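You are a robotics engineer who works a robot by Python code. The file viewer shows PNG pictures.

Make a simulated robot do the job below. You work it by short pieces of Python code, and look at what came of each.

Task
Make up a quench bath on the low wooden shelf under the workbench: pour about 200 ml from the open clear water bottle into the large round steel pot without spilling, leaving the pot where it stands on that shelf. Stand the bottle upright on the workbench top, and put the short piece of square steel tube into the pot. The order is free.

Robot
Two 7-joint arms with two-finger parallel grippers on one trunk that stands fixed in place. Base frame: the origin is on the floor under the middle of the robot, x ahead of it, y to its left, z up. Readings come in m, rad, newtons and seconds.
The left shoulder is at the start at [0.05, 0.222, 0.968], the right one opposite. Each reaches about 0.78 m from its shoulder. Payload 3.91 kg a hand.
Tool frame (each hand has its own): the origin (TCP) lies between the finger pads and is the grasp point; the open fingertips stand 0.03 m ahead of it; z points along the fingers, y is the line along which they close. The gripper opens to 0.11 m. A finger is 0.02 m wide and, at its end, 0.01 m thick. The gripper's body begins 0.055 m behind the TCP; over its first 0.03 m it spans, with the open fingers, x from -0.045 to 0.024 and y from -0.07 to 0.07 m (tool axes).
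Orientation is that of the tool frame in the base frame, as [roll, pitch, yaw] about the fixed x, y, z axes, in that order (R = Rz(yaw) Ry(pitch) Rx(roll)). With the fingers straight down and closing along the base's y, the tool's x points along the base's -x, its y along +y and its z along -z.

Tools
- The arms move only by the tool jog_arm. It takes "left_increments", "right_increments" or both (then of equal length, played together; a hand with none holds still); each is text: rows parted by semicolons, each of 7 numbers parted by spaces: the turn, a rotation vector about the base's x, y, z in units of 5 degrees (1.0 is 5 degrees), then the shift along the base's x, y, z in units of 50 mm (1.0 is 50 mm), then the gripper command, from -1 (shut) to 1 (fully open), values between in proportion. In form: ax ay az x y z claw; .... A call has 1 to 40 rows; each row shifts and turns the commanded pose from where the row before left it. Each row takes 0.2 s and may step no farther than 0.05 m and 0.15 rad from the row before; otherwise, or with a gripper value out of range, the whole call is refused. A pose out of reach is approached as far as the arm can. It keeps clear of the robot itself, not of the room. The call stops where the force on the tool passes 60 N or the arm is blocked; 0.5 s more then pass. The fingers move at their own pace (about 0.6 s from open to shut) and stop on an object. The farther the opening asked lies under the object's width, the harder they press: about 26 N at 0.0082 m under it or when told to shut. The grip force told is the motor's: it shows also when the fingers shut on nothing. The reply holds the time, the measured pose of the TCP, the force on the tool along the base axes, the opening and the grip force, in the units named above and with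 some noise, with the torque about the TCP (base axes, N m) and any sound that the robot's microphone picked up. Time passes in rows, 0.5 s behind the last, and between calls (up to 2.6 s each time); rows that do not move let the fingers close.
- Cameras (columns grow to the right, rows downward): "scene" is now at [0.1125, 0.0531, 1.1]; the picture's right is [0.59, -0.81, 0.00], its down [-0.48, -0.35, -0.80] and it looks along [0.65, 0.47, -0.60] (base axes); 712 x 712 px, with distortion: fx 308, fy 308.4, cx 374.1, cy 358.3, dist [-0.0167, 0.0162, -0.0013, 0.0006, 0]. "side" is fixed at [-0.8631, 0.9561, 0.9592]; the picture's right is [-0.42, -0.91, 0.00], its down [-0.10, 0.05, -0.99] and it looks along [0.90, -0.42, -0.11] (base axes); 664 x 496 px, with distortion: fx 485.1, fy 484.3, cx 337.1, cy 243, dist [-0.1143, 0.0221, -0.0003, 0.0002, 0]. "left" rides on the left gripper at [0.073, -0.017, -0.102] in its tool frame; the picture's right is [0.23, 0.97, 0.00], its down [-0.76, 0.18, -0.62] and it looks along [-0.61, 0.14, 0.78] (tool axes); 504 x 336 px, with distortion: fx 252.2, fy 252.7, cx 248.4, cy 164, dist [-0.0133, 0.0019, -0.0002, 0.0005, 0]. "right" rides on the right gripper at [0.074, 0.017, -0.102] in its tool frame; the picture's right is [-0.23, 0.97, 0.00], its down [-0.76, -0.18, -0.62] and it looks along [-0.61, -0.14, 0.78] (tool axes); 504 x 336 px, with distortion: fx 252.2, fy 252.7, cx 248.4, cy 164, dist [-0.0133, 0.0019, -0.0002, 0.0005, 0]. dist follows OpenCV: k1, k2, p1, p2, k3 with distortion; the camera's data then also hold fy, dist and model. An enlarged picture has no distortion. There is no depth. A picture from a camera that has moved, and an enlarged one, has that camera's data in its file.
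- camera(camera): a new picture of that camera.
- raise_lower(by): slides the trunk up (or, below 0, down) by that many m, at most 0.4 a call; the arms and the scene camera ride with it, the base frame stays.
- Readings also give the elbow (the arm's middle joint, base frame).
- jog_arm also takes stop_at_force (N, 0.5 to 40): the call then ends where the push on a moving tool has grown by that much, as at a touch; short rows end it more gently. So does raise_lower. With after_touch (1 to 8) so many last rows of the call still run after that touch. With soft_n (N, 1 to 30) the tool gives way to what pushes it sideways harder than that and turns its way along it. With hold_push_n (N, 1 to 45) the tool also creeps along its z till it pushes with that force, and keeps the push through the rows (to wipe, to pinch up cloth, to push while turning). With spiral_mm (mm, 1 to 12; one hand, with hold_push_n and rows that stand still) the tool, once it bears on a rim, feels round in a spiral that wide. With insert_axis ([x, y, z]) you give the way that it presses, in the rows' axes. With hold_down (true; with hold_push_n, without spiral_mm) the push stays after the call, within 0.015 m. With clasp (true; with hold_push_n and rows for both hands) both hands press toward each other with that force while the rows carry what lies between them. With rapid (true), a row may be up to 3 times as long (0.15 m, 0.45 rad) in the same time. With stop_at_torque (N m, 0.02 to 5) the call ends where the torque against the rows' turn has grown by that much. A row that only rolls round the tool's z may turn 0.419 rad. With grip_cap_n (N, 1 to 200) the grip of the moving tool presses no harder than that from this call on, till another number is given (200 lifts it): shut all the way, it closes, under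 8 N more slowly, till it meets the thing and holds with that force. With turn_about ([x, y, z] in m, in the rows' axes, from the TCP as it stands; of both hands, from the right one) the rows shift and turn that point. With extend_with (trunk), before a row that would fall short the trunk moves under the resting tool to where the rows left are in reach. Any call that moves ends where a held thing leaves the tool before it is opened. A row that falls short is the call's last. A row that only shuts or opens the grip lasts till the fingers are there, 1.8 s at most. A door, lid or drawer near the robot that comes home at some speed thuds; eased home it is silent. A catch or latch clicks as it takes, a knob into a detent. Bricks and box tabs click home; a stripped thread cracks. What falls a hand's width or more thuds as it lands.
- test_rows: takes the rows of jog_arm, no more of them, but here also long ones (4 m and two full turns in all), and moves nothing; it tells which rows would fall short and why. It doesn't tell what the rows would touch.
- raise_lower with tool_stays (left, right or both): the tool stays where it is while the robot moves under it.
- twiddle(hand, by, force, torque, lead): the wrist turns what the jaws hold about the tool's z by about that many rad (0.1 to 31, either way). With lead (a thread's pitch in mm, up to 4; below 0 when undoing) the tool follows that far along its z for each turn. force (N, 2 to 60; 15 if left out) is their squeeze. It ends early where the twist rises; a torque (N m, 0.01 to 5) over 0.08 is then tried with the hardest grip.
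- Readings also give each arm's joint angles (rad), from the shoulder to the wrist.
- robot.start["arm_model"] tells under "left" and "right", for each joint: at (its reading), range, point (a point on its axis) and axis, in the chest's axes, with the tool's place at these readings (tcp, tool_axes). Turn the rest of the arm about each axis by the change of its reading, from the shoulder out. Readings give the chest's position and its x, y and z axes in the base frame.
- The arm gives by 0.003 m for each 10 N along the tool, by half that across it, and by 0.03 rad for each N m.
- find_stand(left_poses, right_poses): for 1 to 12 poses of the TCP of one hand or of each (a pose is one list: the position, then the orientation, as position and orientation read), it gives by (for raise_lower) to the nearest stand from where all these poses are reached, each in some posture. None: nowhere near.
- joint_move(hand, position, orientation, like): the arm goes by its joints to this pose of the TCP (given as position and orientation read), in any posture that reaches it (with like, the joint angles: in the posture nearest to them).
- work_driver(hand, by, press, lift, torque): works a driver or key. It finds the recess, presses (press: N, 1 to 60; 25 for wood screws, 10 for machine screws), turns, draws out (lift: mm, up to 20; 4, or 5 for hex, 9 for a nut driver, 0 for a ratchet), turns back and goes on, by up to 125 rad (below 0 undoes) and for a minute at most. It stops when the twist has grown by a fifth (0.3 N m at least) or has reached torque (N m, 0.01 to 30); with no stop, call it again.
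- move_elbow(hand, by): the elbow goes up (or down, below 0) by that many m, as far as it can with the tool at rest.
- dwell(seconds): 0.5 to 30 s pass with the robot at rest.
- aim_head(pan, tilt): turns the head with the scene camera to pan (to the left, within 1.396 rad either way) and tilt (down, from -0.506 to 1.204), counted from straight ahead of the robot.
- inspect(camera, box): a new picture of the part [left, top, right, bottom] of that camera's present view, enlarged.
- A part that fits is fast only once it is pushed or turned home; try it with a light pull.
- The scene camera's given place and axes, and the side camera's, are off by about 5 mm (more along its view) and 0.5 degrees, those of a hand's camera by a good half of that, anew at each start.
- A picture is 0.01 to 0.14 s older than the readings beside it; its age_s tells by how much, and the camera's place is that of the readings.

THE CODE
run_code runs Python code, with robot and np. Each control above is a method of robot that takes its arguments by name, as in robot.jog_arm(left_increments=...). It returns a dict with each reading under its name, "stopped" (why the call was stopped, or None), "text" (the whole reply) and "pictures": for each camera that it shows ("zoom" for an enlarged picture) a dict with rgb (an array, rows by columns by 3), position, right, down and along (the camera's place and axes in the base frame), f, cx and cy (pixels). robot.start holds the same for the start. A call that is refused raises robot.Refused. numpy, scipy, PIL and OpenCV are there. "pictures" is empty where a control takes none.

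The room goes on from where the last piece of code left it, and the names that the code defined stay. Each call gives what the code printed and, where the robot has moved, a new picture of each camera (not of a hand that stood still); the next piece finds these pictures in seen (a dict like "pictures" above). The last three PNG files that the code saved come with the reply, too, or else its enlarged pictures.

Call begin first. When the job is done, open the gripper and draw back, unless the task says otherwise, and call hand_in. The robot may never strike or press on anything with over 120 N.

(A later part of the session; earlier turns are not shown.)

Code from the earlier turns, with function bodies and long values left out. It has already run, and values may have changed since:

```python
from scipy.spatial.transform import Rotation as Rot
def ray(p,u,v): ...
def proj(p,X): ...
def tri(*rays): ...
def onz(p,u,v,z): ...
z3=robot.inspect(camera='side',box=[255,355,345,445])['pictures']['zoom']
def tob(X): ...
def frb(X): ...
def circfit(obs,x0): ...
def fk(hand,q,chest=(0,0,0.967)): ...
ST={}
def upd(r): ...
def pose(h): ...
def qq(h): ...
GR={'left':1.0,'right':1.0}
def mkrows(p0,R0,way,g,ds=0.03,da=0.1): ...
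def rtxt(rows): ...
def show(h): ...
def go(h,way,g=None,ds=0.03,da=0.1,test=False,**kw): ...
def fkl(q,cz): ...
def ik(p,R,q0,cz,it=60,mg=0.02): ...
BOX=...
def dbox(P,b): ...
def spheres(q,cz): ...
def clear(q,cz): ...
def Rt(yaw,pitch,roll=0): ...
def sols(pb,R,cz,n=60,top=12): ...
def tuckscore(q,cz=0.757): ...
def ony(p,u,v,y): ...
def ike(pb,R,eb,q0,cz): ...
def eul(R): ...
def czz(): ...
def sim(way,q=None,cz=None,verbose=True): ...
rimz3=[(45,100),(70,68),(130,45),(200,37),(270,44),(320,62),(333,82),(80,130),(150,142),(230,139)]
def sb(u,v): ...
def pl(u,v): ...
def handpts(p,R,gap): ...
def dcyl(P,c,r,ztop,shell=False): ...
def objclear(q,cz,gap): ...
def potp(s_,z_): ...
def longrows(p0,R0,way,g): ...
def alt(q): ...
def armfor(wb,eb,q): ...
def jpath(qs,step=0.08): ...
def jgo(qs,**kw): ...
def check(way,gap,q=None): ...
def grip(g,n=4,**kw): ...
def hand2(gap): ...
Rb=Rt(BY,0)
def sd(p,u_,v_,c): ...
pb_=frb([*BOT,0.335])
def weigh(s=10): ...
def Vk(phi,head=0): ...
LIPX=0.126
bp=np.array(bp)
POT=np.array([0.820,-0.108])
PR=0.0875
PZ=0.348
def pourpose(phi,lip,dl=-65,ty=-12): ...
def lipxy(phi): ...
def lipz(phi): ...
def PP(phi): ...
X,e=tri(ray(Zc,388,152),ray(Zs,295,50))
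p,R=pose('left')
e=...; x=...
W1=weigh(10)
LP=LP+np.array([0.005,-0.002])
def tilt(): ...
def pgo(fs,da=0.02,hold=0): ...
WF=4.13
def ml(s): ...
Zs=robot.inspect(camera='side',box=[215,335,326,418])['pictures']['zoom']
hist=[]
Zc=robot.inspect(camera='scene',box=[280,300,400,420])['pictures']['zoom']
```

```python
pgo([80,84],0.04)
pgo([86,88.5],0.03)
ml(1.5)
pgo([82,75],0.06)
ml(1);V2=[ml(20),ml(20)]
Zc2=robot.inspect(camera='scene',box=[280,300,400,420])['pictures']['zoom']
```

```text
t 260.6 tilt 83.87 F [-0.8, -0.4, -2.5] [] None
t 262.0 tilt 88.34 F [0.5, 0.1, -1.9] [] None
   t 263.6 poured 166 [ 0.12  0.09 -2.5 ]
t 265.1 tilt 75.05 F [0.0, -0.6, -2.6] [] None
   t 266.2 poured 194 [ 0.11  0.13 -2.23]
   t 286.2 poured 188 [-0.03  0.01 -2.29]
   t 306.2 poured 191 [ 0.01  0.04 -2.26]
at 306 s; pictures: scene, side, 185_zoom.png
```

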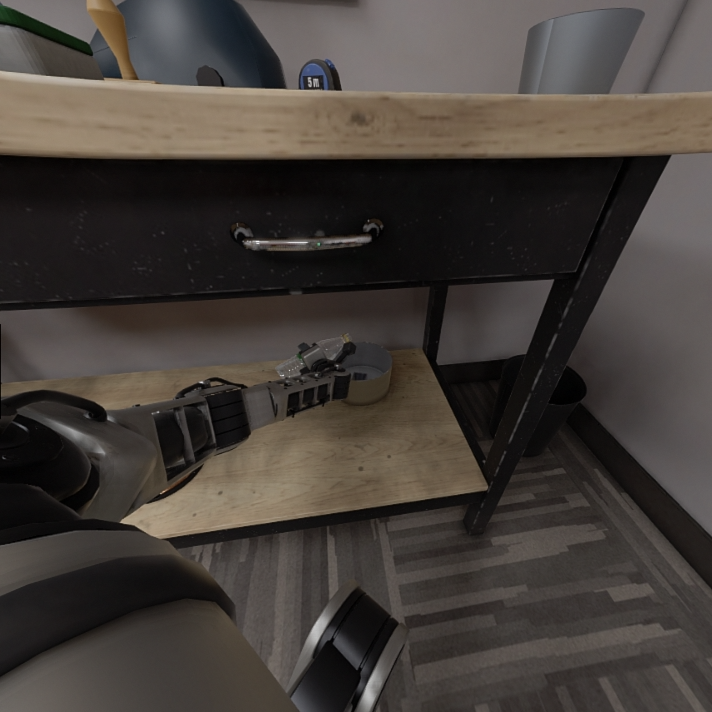

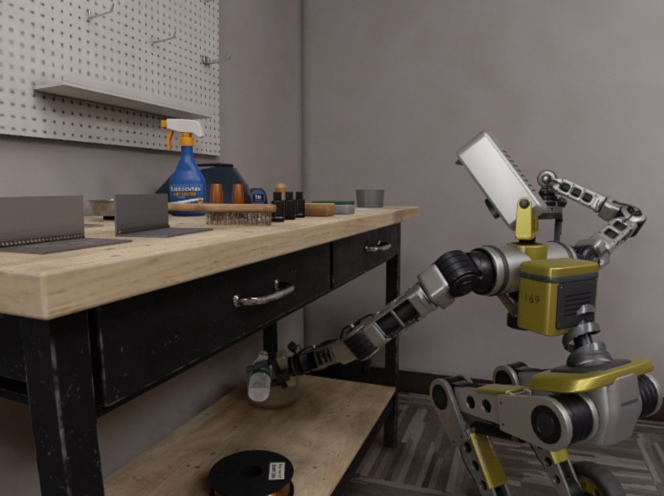

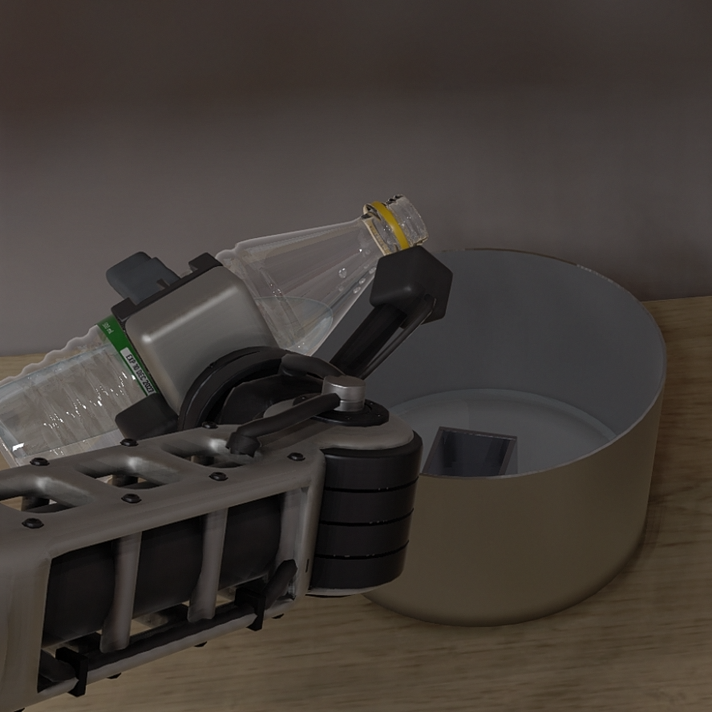

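```python
pgo([80,84],0.04)
pgo([86,88.8],0.03)
ml(0.9)
pgo([82,75],0.06)
ml(1);V3=[ml(20),ml(20)]
Zc2=robot.inspect(camera='scene',box=[280,300,400,420])['pictures']['zoom']
```

```text
t 307.5 tilt 84.1 F [-0.2, -0.2, -2.5] [] None
t 308.6 tilt 88.85 F [0.8, 0.3, -1.9] [] None
   t 309.6 poured 211 [-0.23 -0.18 -2.06]
t 311.0 tilt 75.16 F [-1.3, -0.9, -2.3] [] None
   t 312.1 poured 193 [ 0.26 -0.07 -2.24]
   t 332.1 poured 200 [ 0.06  0.   -2.17]
   t 352.1 poured 204 [-0.02  0.08 -2.13]
at 352 s; pictures: scene, side, 194_zoom.png
```

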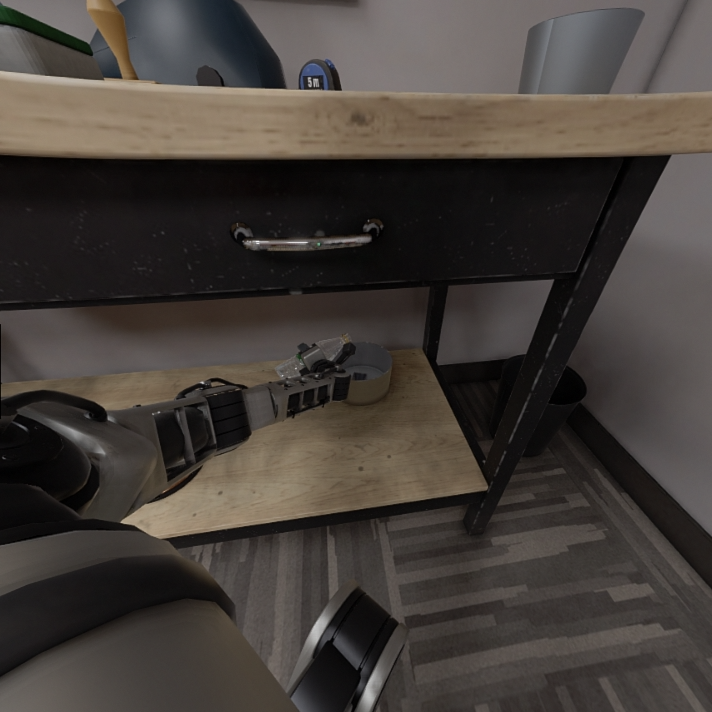

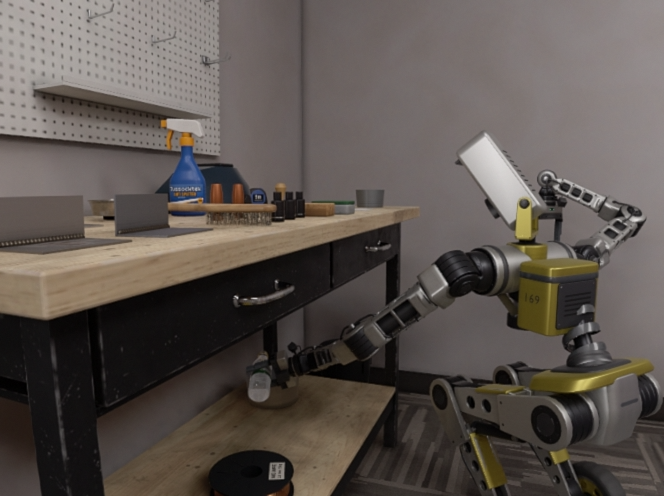

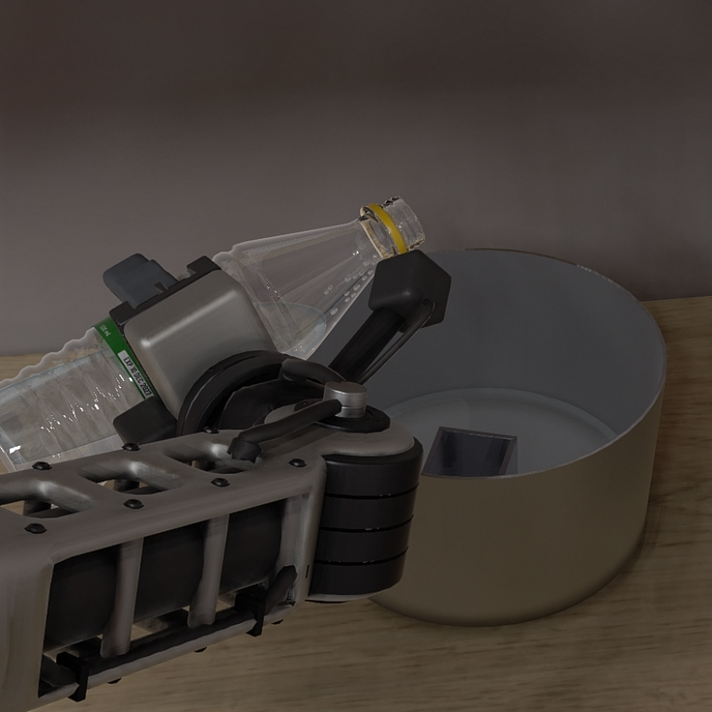

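```python
go('left',[PP(f) for f in(70,65,62,55,50,40,30,20,10,0)],ds=0.008,da=0.04)
go('left',[(frb([0.66,0.10,0.42]),Rt(-5,0)),(pb_+[0,0,0.04],Rb)],ds=0.012,da=0.04)
weigh(1);ml(20)
Zs=robot.inspect(camera='side',box=[237,350,348,433])['pictures']['zoom']
Zc=robot.inspect(camera='scene',box=[280,310,420,450])['pictures']['zoom']
```

```text
["left joints allow a turn about the tool's z of: [2.094, -4.189]"]
t 360.3 left p [0.5118 0.5891 0.4241] b [0.7779 0.0615 0.4241] zb [ 0.993   0.1176 -0.0047] xb [ 0.0048 -0.0003  1.    ] F [0.4, 0.4, -1.5] gap 0.061 15.4 q [ 0.33   0.785 -0.595  1.063 -0.941 -0.969 -1.042] elb_b [0.3966 0.2067 0.5552] chest [0.0002, -0.0008, 0.758] stopped None
["left joints allow a turn about the tool's z of: [2.443, -3.665]"]
t 364.5 left p [0.3795 0.5297 0.3763] b [0.642  0.1118 0.3763] zb [ 0.9784 -0.2066  0.0049] xb [-0.0042  0.004   1.    ] F [-0.1, -0.3, -1.8] gap 0.061 15.4 q [-0.182  1.026 -0.677  1.442 -1.201 -1.122 -0.627] elb_b [0.3561 0.3092 0.5954] chest [0.0001, -0.0008, 0.7582] stopped None
   t 385.5 poured 208 [-0.01 -0.01 -2.09]
at 386 s; pictures: scene, left, side, 200_zoom.png, 201_zoom.png
```

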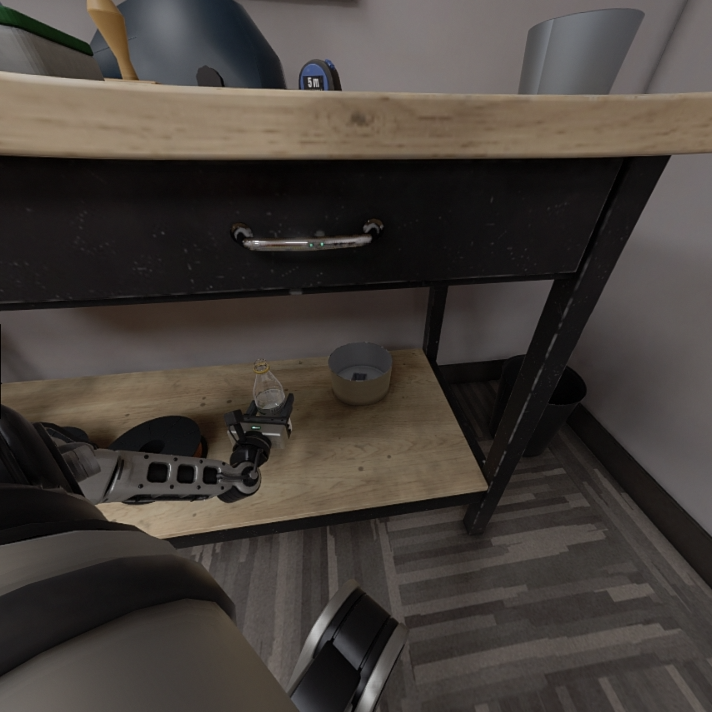

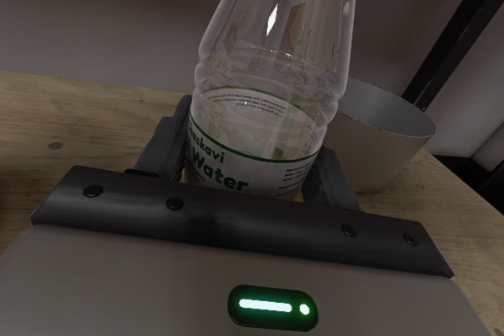

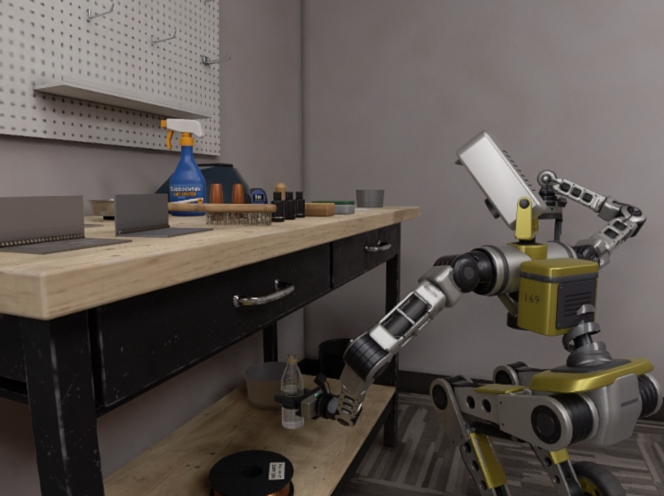

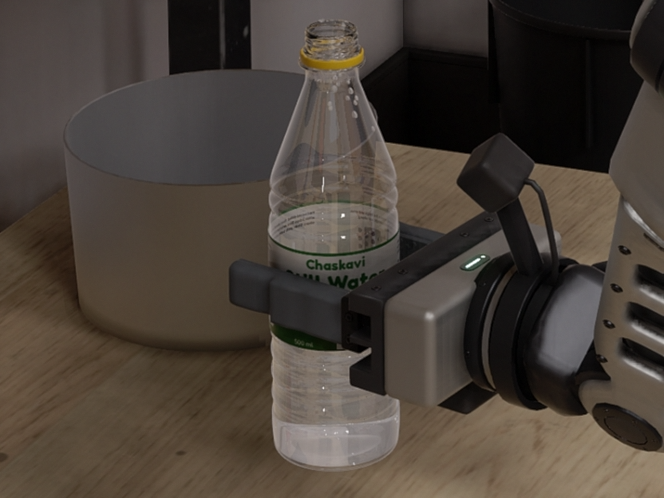

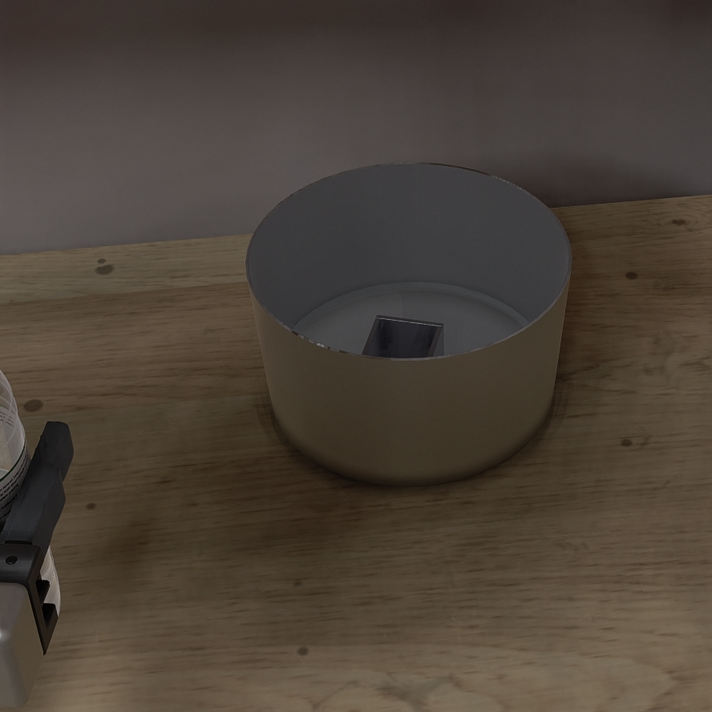

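```python
def botclear(p,R):
    P=tob(p+bp@R.T);o={k:float(dbox(P,b).min()) for k,b in BOX.items()};o['pot']=float(dcyl(P,POT,PR,PZ).min());k=min(o,key=o.get);return round(o[k],3),k
BOX['drawer']=([0.437,-0.39,0.737],[1.0,1.1,0.865])
def check2(way,q=None,cz=None):
    q=qq('left') if q is None else q;cz=czz() if cz is None else cz;p0,R0,_,_=fkl(q,cz);oks=True;cl=[];bc=[]
    for p1,R1 in way:
        rv=Rot.from_matrix(R1@R0.T).as_rotvec();n=max(1,int(np.ceil(max(np.linalg.norm(p1-p0)/0.02,np.linalg.norm(rv)/0.08))))
        for i in range(1,n+1):
            pp=p0+(p1-p0)*i/n;RR=Rot.from_rotvec(rv*i/n).as_matrix()@R0
            q,ok=ik(pp,RR,q,cz);cl.append(clear(q,cz));oks&=ok;bc.append(botclear(pp,RR))
        p0,R0=p1,R1
    t_=robot.test_rows(left_increments=rtxt(longrows(*pose('left'),way,GR['left'])))['text']
    print('check',oks,min(cl),'bottle',min(bc),np.round(q,2),tob(fkl(q,cz)[2][3]),t_)
    return oks and min(cl)[0]>0.02 and min(bc)[0]>0.025 and t_.startswith('every')
upd(robot.move_elbow(hand='left',by=-0.035));show('left')
way=[(frb([0.60,0.05,0.43]),Rt(-25,0)),(frb([0.52,-0.14,0.475]),Rt(-55,0))]
if check2(way):go('left',way,ds=0.015,da=0.05)
```

```text
t 386.5 left p [0.3794 0.53   0.3763] b [0.6421 0.1121 0.3763] zb [ 0.979  -0.2038  0.0031] xb [-0.0025  0.0028  1.    ] F [-0.3, -0.1, -2.9] gap 0.061 15.8 q [-0.342  0.85  -0.311  1.443 -1.395 -0.923 -0.693] elb_b [0.3091 0.3155 0.5642] chest [0.0002, -0.0008, 0.7579] stopped None
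check True (np.float64(0.073), 'shelf') bottle (0.043, 'shelf') [-0.1   0.88 -0.53  1.9  -1.38 -0.49 -1.02] [0.3469 0.2839 0.5603] every row is in reach
["left joints allow a turn about the tool's z of: [2.094, -6.283]"]
t 391.2 left p [0.4692 0.2642 0.4744] b [ 0.5198 -0.1404  0.4744] zb [ 0.571  -0.821   0.0027] xb [-0.0037  0.0007  1.    ] F [-0.9, -0.1, -1.8] gap 0.061 15.1 q [-0.099  0.869 -0.522  1.89  -1.403 -0.471 -1.012] elb_b [0.341  0.2863 0.5562] chest [0.0002, -0.0008, 0.7579] stopped None
at 391 s; pictures: scene, left, side
```

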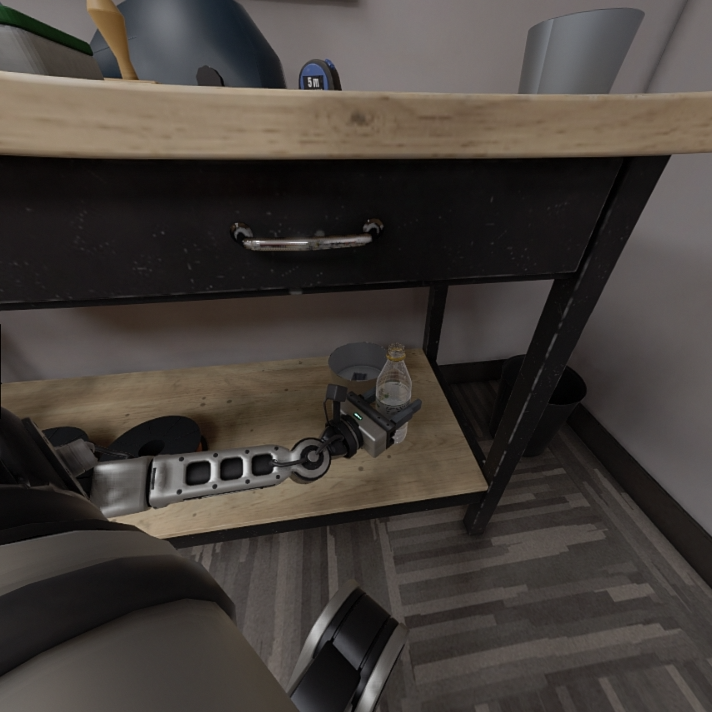

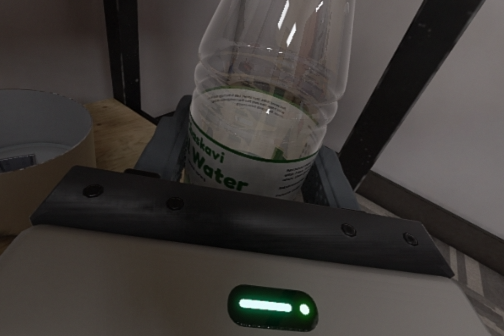

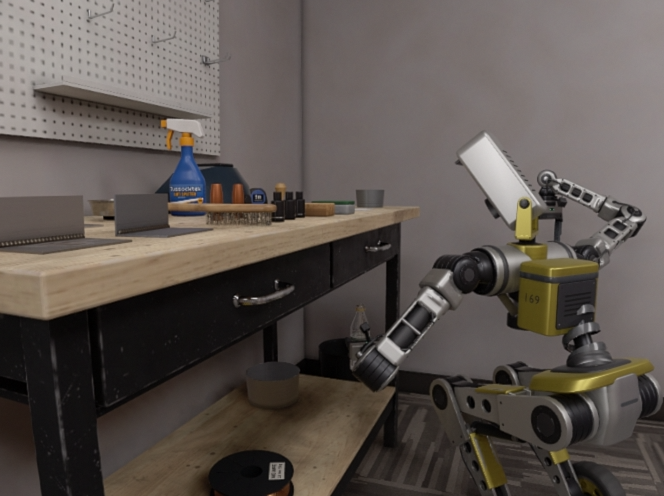

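```python
upd(robot.raise_lower(by=0.09,stop_at_force=6));show('left');print(clear(qq('left'),czz()),botclear(*pose('left')))
way=[(frb([0.44,-0.19,0.57]),Rt(-64,0)),(frb([0.355,-0.24,0.58]),Rt(-75,0)),(frb([0.28,-0.33,0.61]),Rt(-85,0))]
if check2(way):go('left',way,ds=0.015,da=0.05)
print(clear(qq('left'),czz()),botclear(*pose('left')))
```

```text
t 397.4 left p [0.469  0.2623 0.5646] b [ 0.5184 -0.1416  0.5646] zb [ 0.5693 -0.8221  0.0027] xb [-0.0037  0.0007  1.    ] F [-0.2, -1.0, -1.5] gap 0.061 15.4 q [-0.094  0.88  -0.529  1.897 -1.386 -0.48  -1.021] elb_b [0.3447 0.2815 0.6464] chest [0.0013, -0.0, 0.8467] stopped None
(np.float64(0.066), 'drawer') (0.046, 'drawer')
check True (np.float64(0.056), 'leg') bottle (0.039, 'drawer') [ 0.39  0.48 -1.12  1.95 -0.81 -0.46 -1.8 ] [0.3562 0.1325 0.5982] every row is in reach
["left joints allow a turn about the tool's z of: [2.269, -0.524]"]
t 402.3 left p [ 0.4318 -0.0381  0.6108] b [ 0.2813 -0.3298  0.6108] zb [ 0.0884 -0.9961 -0.003 ] xb [ 0.0025 -0.0028  1.    ] F [0.5, 0.1, -1.8] gap 0.061 15.0 q [ 0.391  0.482 -1.117  1.951 -0.799 -0.464 -1.801] elb_b [0.356  0.1314 0.6008] chest [0.0013, -0.0, 0.8467] stopped None
(np.float64(0.074), 'body') (0.123, 'leg')
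at 402 s; pictures: scene, right, left, side
```

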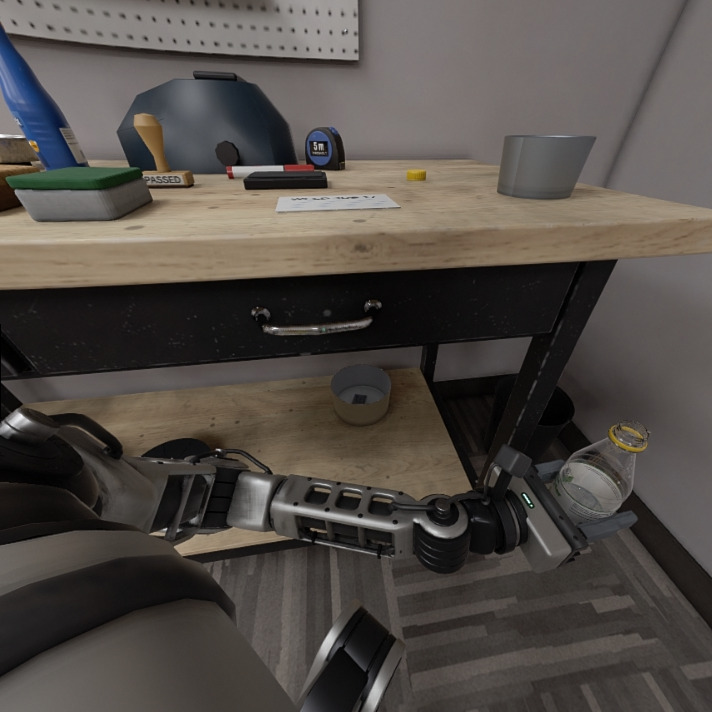

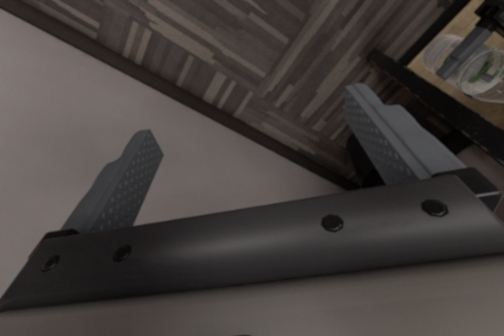

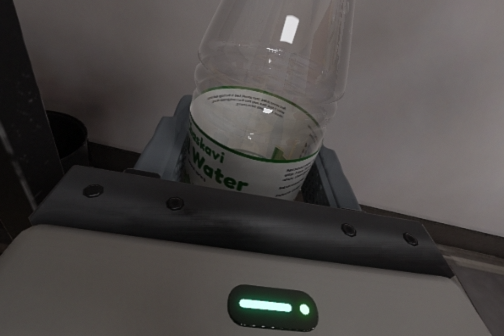

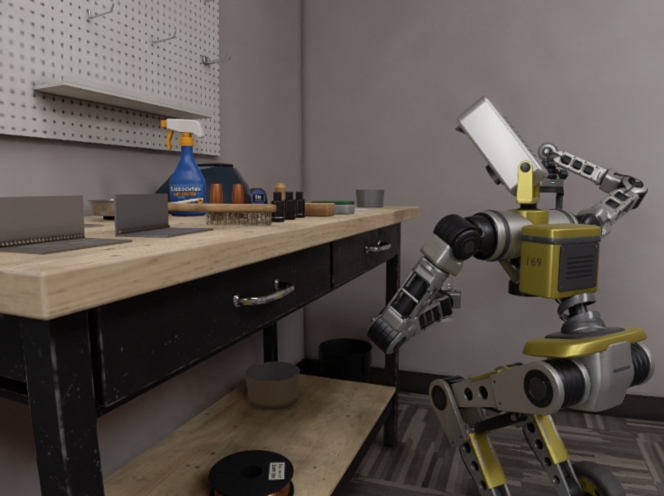

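```python
upd(robot.raise_lower(by=0.05,stop_at_force=6));show('left');print(clear(qq('left'),czz()))
r=upd(robot.move_elbow(hand='left',by=(czz()-0.284)-ST['left_elbow'][2]));show('left');print(tuckscore(qq('left')),tob(ST['left_elbow']))
print(min(clear(qq('left'),c) for c in np.arange(czz(),1.24,0.01)))
```

```text
t 405.9 left p [ 0.4318 -0.0393  0.6594] b [ 0.2804 -0.3307  0.6594] zb [ 0.0884 -0.9961 -0.0014] xb [ 0.0012 -0.0013  1.    ] F [0.5, -0.3, -2.1] gap 0.061 15.7 q [ 0.393  0.483 -1.121  1.95  -0.803 -0.466 -1.796] elb_b [0.36   0.1345 0.6509] chest [0.0005, -0.0004, 0.8972] stopped None
(np.float64(0.058), 'drawer')
t 407.1 left p [ 0.432  -0.0391  0.6591] b [ 0.2807 -0.3307  0.6591] zb [ 0.0914 -0.9958 -0.0032] xb [ 0.0023 -0.003   1.    ] F [-0.1, 0.0, -2.5] gap 0.061 15.1 q [ 0.143  0.326 -0.824  1.944 -0.4   -0.291 -2.428] elb_b [0.2866 0.1424 0.6167] chest [-0.0004, 0.0002, 0.8982] stopped None
(np.float64(0.0374551938421791), np.float64(0.03783170726935894)) [0.2866 0.1424 0.6167]
(np.float64(0.037), 'top')
at 407 s; pictures: scene, right, left, side
```

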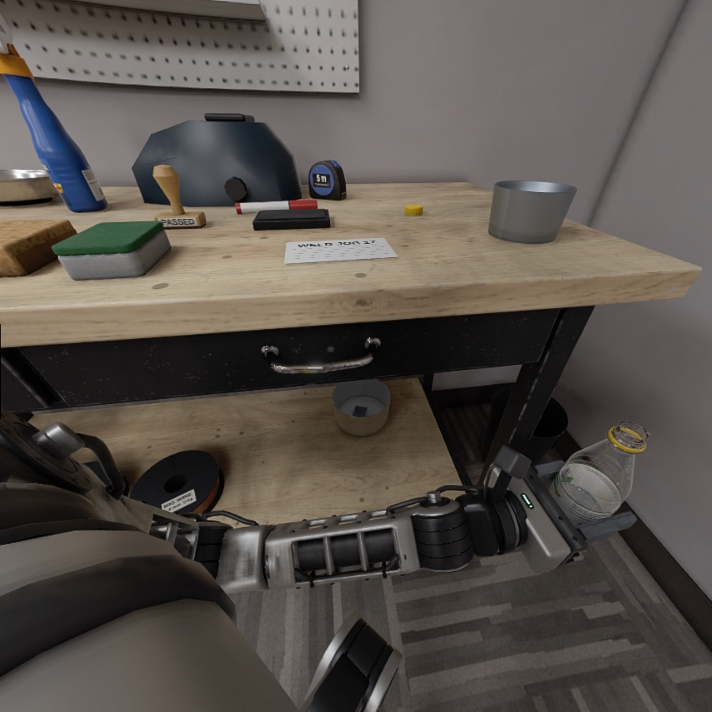

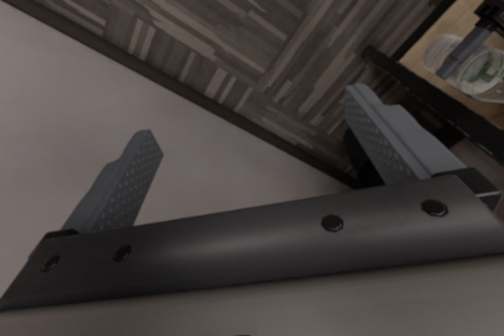

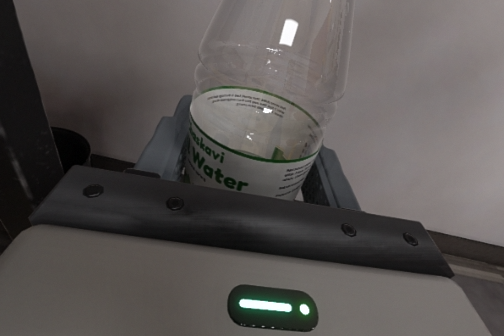

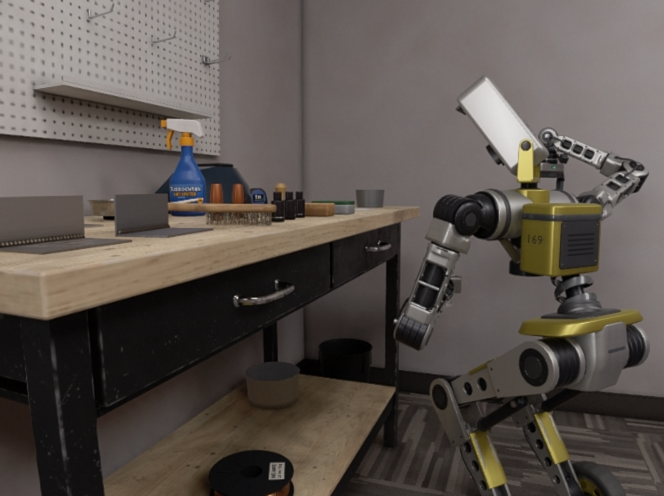

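```python
r=upd(robot.raise_lower(by=min(0.34,ST['trunk travel left (down, up)'][1]),stop_at_force=6));show('left')
if not r['stopped']:
    upd(robot.move_elbow(hand='left',by=1.06-ST['left_elbow'][2]));show('left');print(clear(qq('left'),czz()),botclear(*pose('left')))
    PL=np.array([0.49,-0.19]);Rl=Rt(-58,0)
    way=[(frb([0.30,-0.32,1.045]),Rt(-82,0)),(frb([0.40,-0.22,1.045]),Rt(-68,0)),(frb([*PL,1.03]),Rl)]
    check2(way)
```

```text
t 428.8 left p [ 0.4324 -0.0387  1.0004] b [ 0.2813 -0.3307  1.0004] zb [ 0.0884 -0.9961 -0.003 ] xb [ 0.0025 -0.0028  1.    ] F [0.2, 0.2, -2.8] gap 0.061 15.5 q [ 0.141  0.325 -0.819  1.946 -0.382 -0.293 -2.447] elb_b [0.289  0.1428 0.954 ] chest [0.0012, 0.0005, 1.237] stopped None
t 430.7 left p [ 0.4325 -0.0388  1.0008] b [ 0.2813 -0.3308  1.0008] zb [ 0.0884 -0.9961 -0.0026] xb [ 0.003  -0.0024  1.    ] F [0.2, 0.1, -2.1] gap 0.061 14.4 q [ 0.836  0.559 -1.634  1.944 -0.923 -0.782 -1.332] elb_b [0.4277 0.0875 1.0617] chest [0.0001, 0.0008, 1.2392] stopped None
(np.float64(0.078), 'top') (0.082, 'top')
check True (np.float64(0.071), 'top') bottle (0.04, 'top') [ 0.82  1.12 -1.52  2.1  -0.91 -0.9  -1.12] [0.4508 0.2313 1.139 ] every row is in reach
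at 431 s; pictures: scene, right, left, side
```

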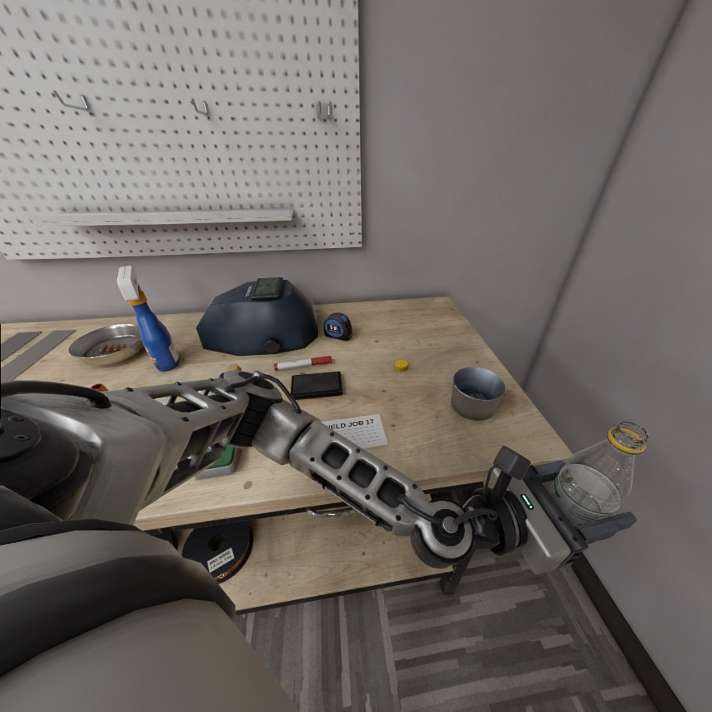

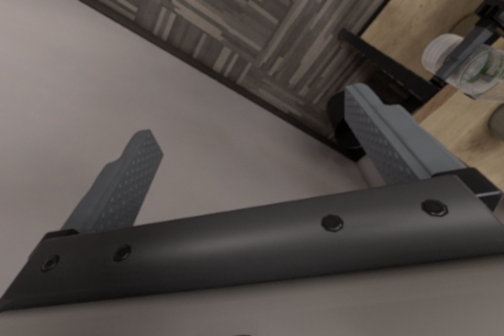

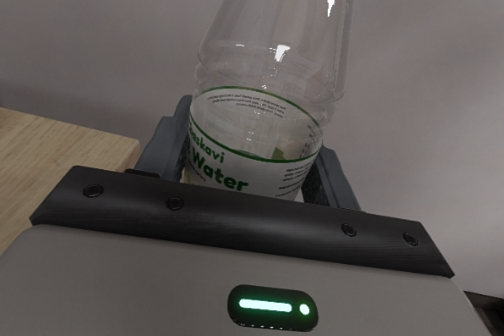

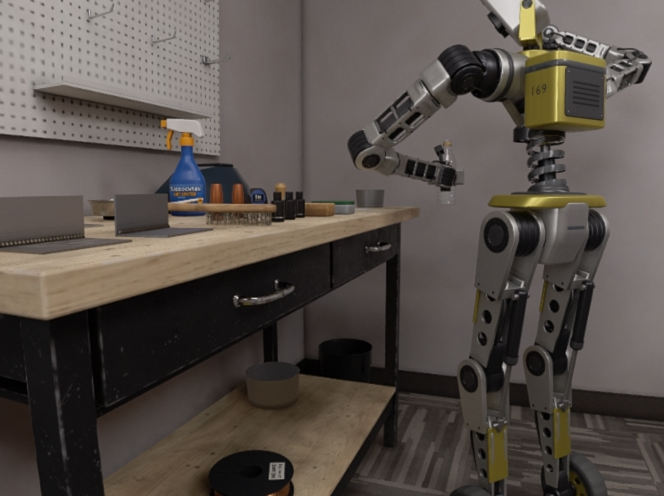

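```python
go('left',way,ds=0.012,da=0.05)
_=robot.inspect(camera='scene',box=[330,300,530,500])
_=robot.inspect(camera='side',box=[300,110,460,230])
```

```text
["left joints allow a turn about the tool's z of: [2.269, -6.283]"]
t 437.0 left p [0.4807 0.2078 1.0274] b [ 0.4885 -0.1887  1.0274] zb [ 0.5316 -0.847  -0.0011] xb [ 0.0018 -0.0002  1.    ] F [-0.4, 0.2, -2.5] gap 0.061 15.3 q [ 0.803  1.117 -1.499  2.101 -0.915 -0.901 -1.124] elb_b [0.4502 0.2297 1.1396] chest [0.0003, 0.0008, 1.2389] stopped None
at 437 s; pictures: scene, left, side, 219_zoom.png, 220_zoom.png
```

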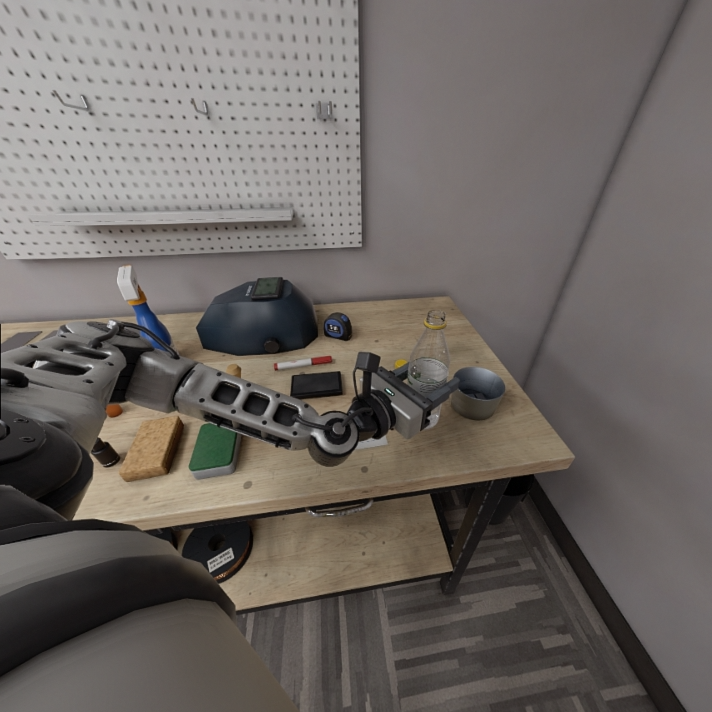

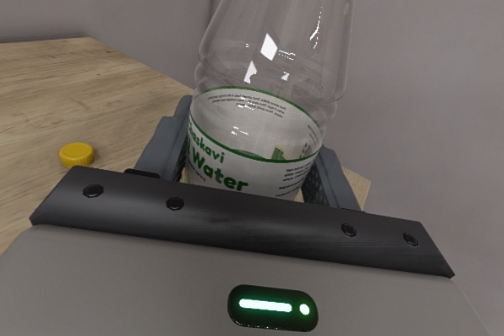

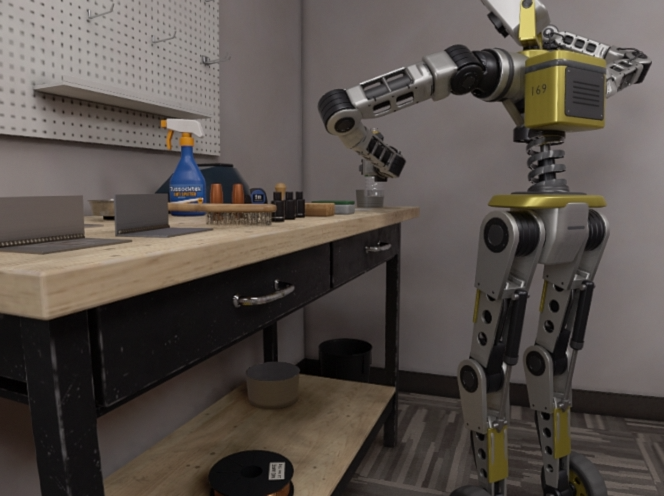

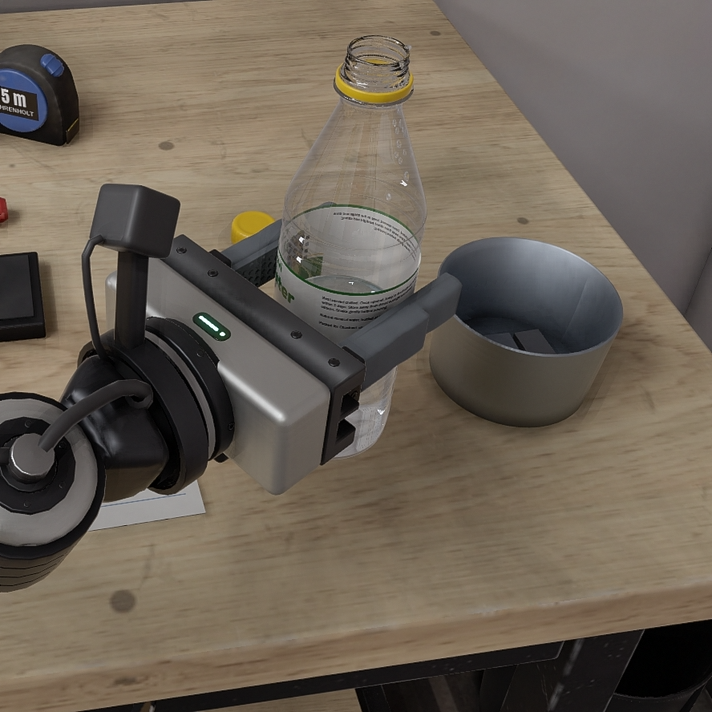

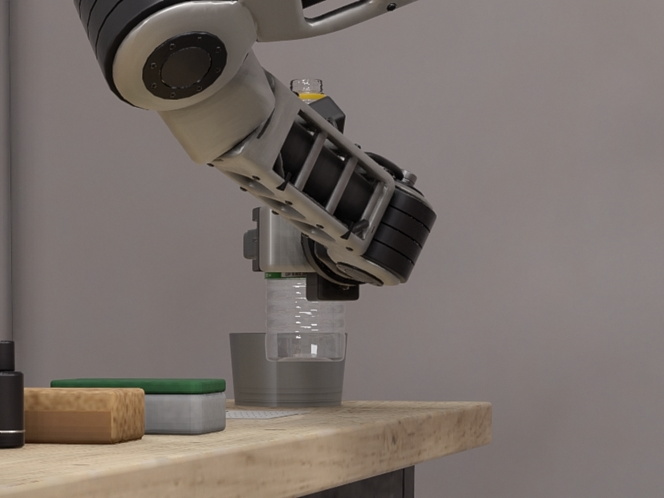

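```python
go('left',[(frb([*PL,0.998]),Rl)],ds=0.008,stop_at_force=3)
r=go('left',[(frb([*PL,0.978]),Rl)],ds=0.0015,stop_at_force=2.5)
print(weigh(2));show('left')
_=robot.inspect(camera='side',box=[320,130,440,220])
```

```text
["left joints allow a turn about the tool's z of: [2.094, -6.283]"]
t 438.6 left p [0.4831 0.2073 0.9988] b [ 0.4899 -0.1908  0.9988] zb [ 0.5291 -0.8486  0.0002] xb [-0.0002  0.0001  1.    ] F [0.2, 0.3, -1.6] gap 0.061 14.7 q [ 0.75   1.07  -1.51   2.014 -1.009 -0.908 -1.052] elb_b [0.4474 0.226  1.1245] chest [0.0003, 0.0008, 1.2389] stopped None
["left joints allow a turn about the tool's z of: [2.094, -6.283]", "stopped in row 9 (left hand): the force on the tool changed by as much as was asked; the commanded pose now lies on the row's line, as far along as the tool got"]
t 440.8 left p [0.4851 0.2075 0.99  ] b [ 0.4914 -0.192   0.99  ] zb [ 0.5318 -0.8469 -0.0006] xb [-0.0001 -0.0008  1.    ] F [0.7, 0.5, -1.0] gap 0.061 15.4 q [ 0.737  1.054 -1.511  1.986 -1.038 -0.909 -1.03 ] elb_b [0.445  0.2244 1.1162] chest [0.0001, 0.0007, 1.2389] stopped stopped in row 9 (left hand): the force on the tool changed by as much as was asked; the commanded pose now lies on the row's line, as far along as the tool got
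[ 0.13 -0.02 -0.51]
t 442.8 left p [0.4851 0.2075 0.99  ] b [ 0.4914 -0.192   0.99  ] zb [ 0.5282 -0.8491 -0.0001] xb [-0.0001 -0.0002  1.    ] F [-0.1, 1.1, -0.7] gap 0.061 15.9 q [ 0.737  1.054 -1.511  1.986 -1.037 -0.909 -1.031] elb_b [0.445  0.2244 1.1162] chest [0.0001, 0.0007, 1.2389] stopped None
at 443 s; pictures: scene, left, side, 225_zoom.png
```

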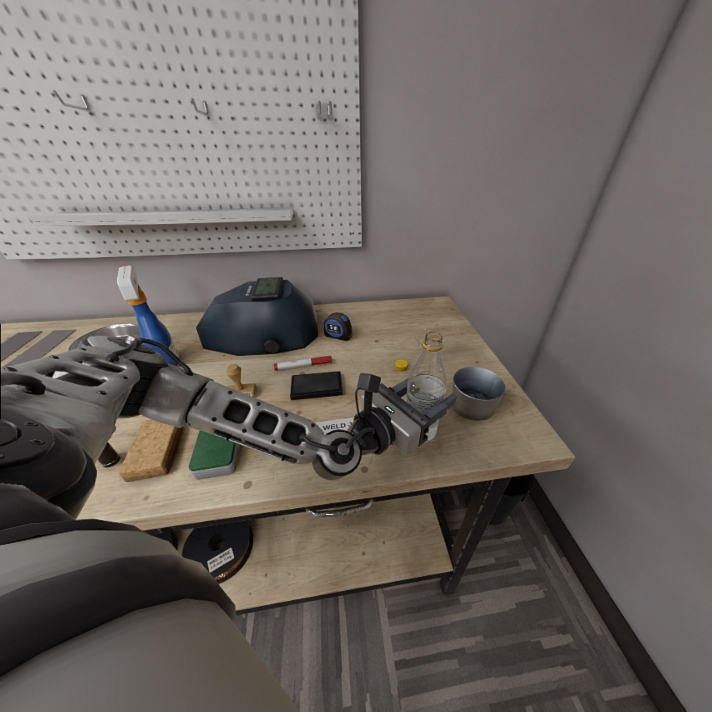

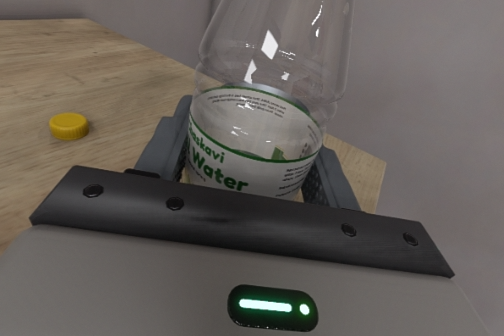

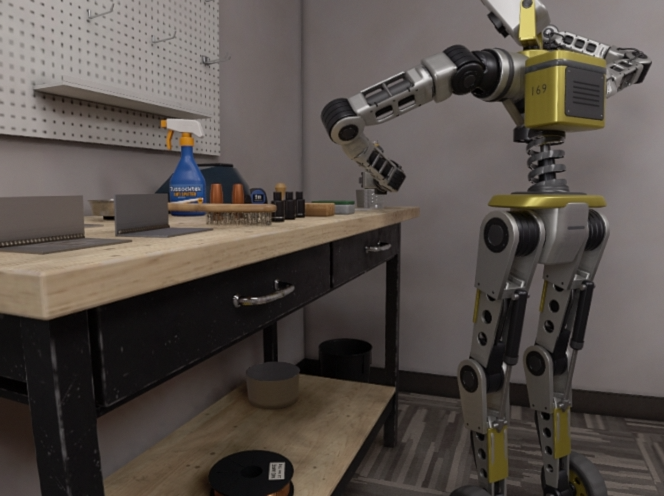

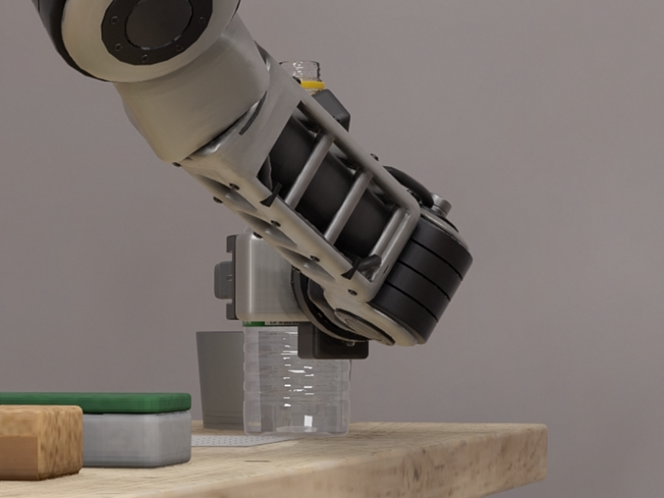

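```python
grip(0.07/0.055-1,3);grip(1.0,4)
p,R=pose('left')
way=[(p-0.085*R[:,2]+[0,0,0.005],R),(frb([0.36,-0.15,1.04]),Rt(-68,0)),(frb([0.31,-0.22,1.08]),Rt(-75,0))]
sim(way)
t_=robot.test_rows(left_increments=rtxt(mkrows(*pose('left'),way,1.0)))['text'];print(t_)
go('left',way[:1],ds=0.01,stop_at_force=4)
```

```text
t 443.8 left p [0.4851 0.2074 0.99  ] b [ 0.4914 -0.1921  0.99  ] zb [ 0.5293 -0.8485 -0.0004] xb [-0.0003 -0.0007  1.    ] F [-0.7, -0.1, -0.2] gap 0.0701 0.1 q [ 0.737  1.054 -1.511  1.986 -1.037 -0.909 -1.031] elb_b [0.445  0.2244 1.1162] chest [0.0001, 0.0007, 1.239] stopped None
t 445.0 left p [0.4851 0.2074 0.99  ] b [ 0.4914 -0.1921  0.99  ] zb [ 0.5308 -0.8475  0.0005] xb [0.0003 0.0008 1.    ] F [0.2, -0.2, -0.7] gap 0.1098 0.0 q [ 0.737  1.054 -1.511  1.986 -1.037 -0.909 -1.031] elb_b [0.445  0.2244 1.1162] chest [0.0001, 0.0007, 1.239] stopped None
True (np.float64(0.033), 'top') (np.float64(0.041), 'top') [ 0.61  1.24 -1.58  2.2  -1.19 -1.05 -1.  ] [0.4312 0.273  1.1437]
True (np.float64(0.048), 'top') (np.float64(0.051), 'body') [ 0.63  1.17 -1.6   2.43 -1.11 -1.01 -1.26] [0.4344 0.2584 1.1308]
True (np.float64(0.037), 'body') (np.float64(0.038), 'body') [ 0.78  0.91 -1.56  2.45 -0.79 -1.01 -1.56] [0.4471 0.1835 1.0976]
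every row is in reach
["left joints allow a turn about the tool's z of: [1.92, -4.014]"]
t 448.9 left p [0.4012 0.2276 0.9949] b [ 0.4457 -0.1189  0.9949] zb [ 0.5301 -0.8479  0.    ] xb [0.0002 0.0001 1.    ] F [0.8, -1.0, -0.9] gap 0.1098 0.1 q [ 0.588  1.243 -1.559  2.21  -1.194 -1.04  -0.998] elb_b [0.4295 0.2749 1.1413] chest [0.0001, 0.0007, 1.239] stopped None
at 449 s; pictures: scene, left, side
```

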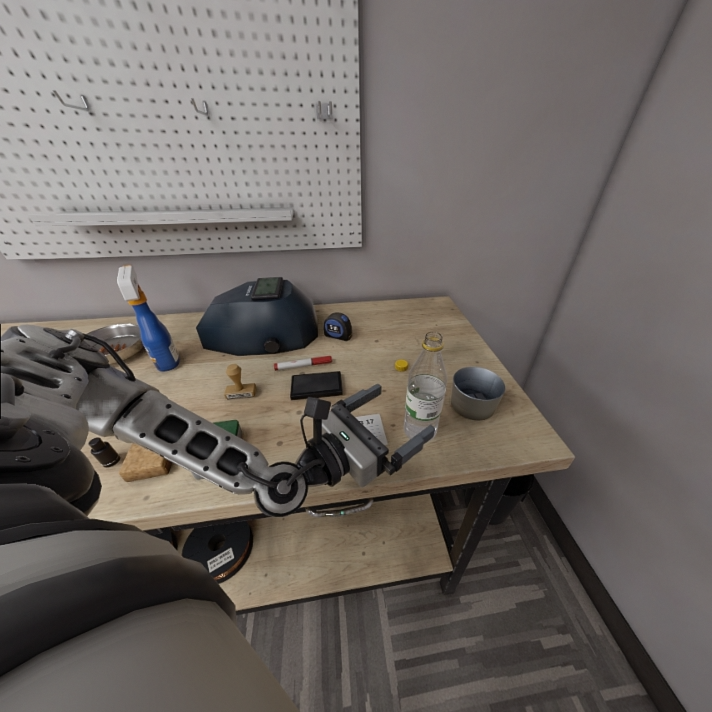

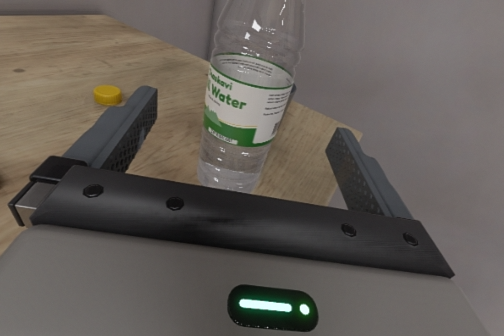

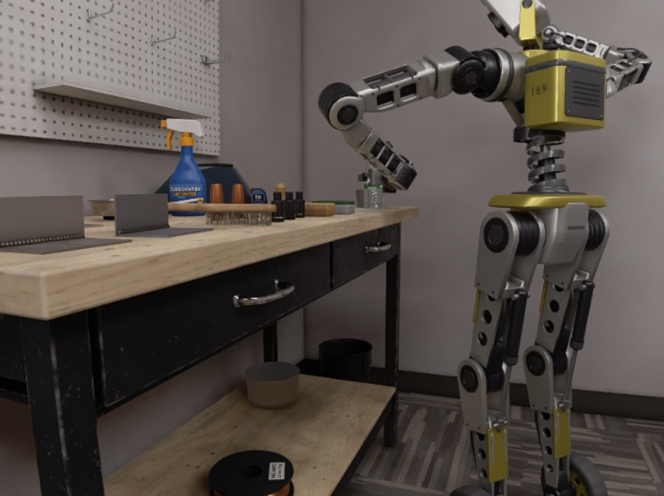

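```python
way=[(frb([0.365,-0.125,1.005]),Rt(-66,0)),(frb([0.30,-0.20,1.02]),Rt(-78,0)),(frb([0.27,-0.32,1.03]),Rt(-85,0))]
sim(way)
t_=robot.test_rows(left_increments=rtxt(mkrows(*pose('left'),way,1.0)))['text'];print(t_)
if t_.startswith('every'):go('left',way,ds=0.015,da=0.06)
weigh(2)
_=robot.inspect(camera='scene',box=[385,320,515,450])
_=robot.inspect(camera='side',box=[215,340,375,460])
_=robot.inspect(camera='scene',box=[0,230,400,630])
```

```text
True (np.float64(0.043), 'top') (np.float64(0.054), 'body') [ 0.53  1.19 -1.63  2.35 -1.28 -1.06 -1.13] [0.4257 0.2706 1.1276]
True (np.float64(0.027), 'body') (np.float64(0.027), 'body') [ 0.63  0.95 -1.62  2.33 -1.1  -0.92 -1.36] [0.4318 0.2091 1.0846]
True (np.float64(0.034), 'body') (np.float64(0.087), 'body') [ 0.81  0.58 -1.57  2.06 -0.81 -0.8  -1.49] [0.4292 0.0962 1.061 ]
every row is in reach
["left joints allow a turn about the tool's z of: [2.269, -4.363]"]
t 454.2 left p [ 0.4161 -0.0379  1.0293] b [ 0.2702 -0.3187  1.0293] zb [ 0.0936 -0.9956  0.0012] xb [-0.0047  0.0008  1.    ] F [-0.7, 0.0, 0.2] gap 0.1098 0.0 q [ 0.822  0.585 -1.581  2.065 -0.819 -0.81  -1.48 ] elb_b [0.4312 0.0954 1.061 ] chest [0.0001, 0.0007, 1.2389] stopped None
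at 456 s; pictures: scene, left, side, 235_zoom.png, 236_zoom.png, 237_zoom.png
```

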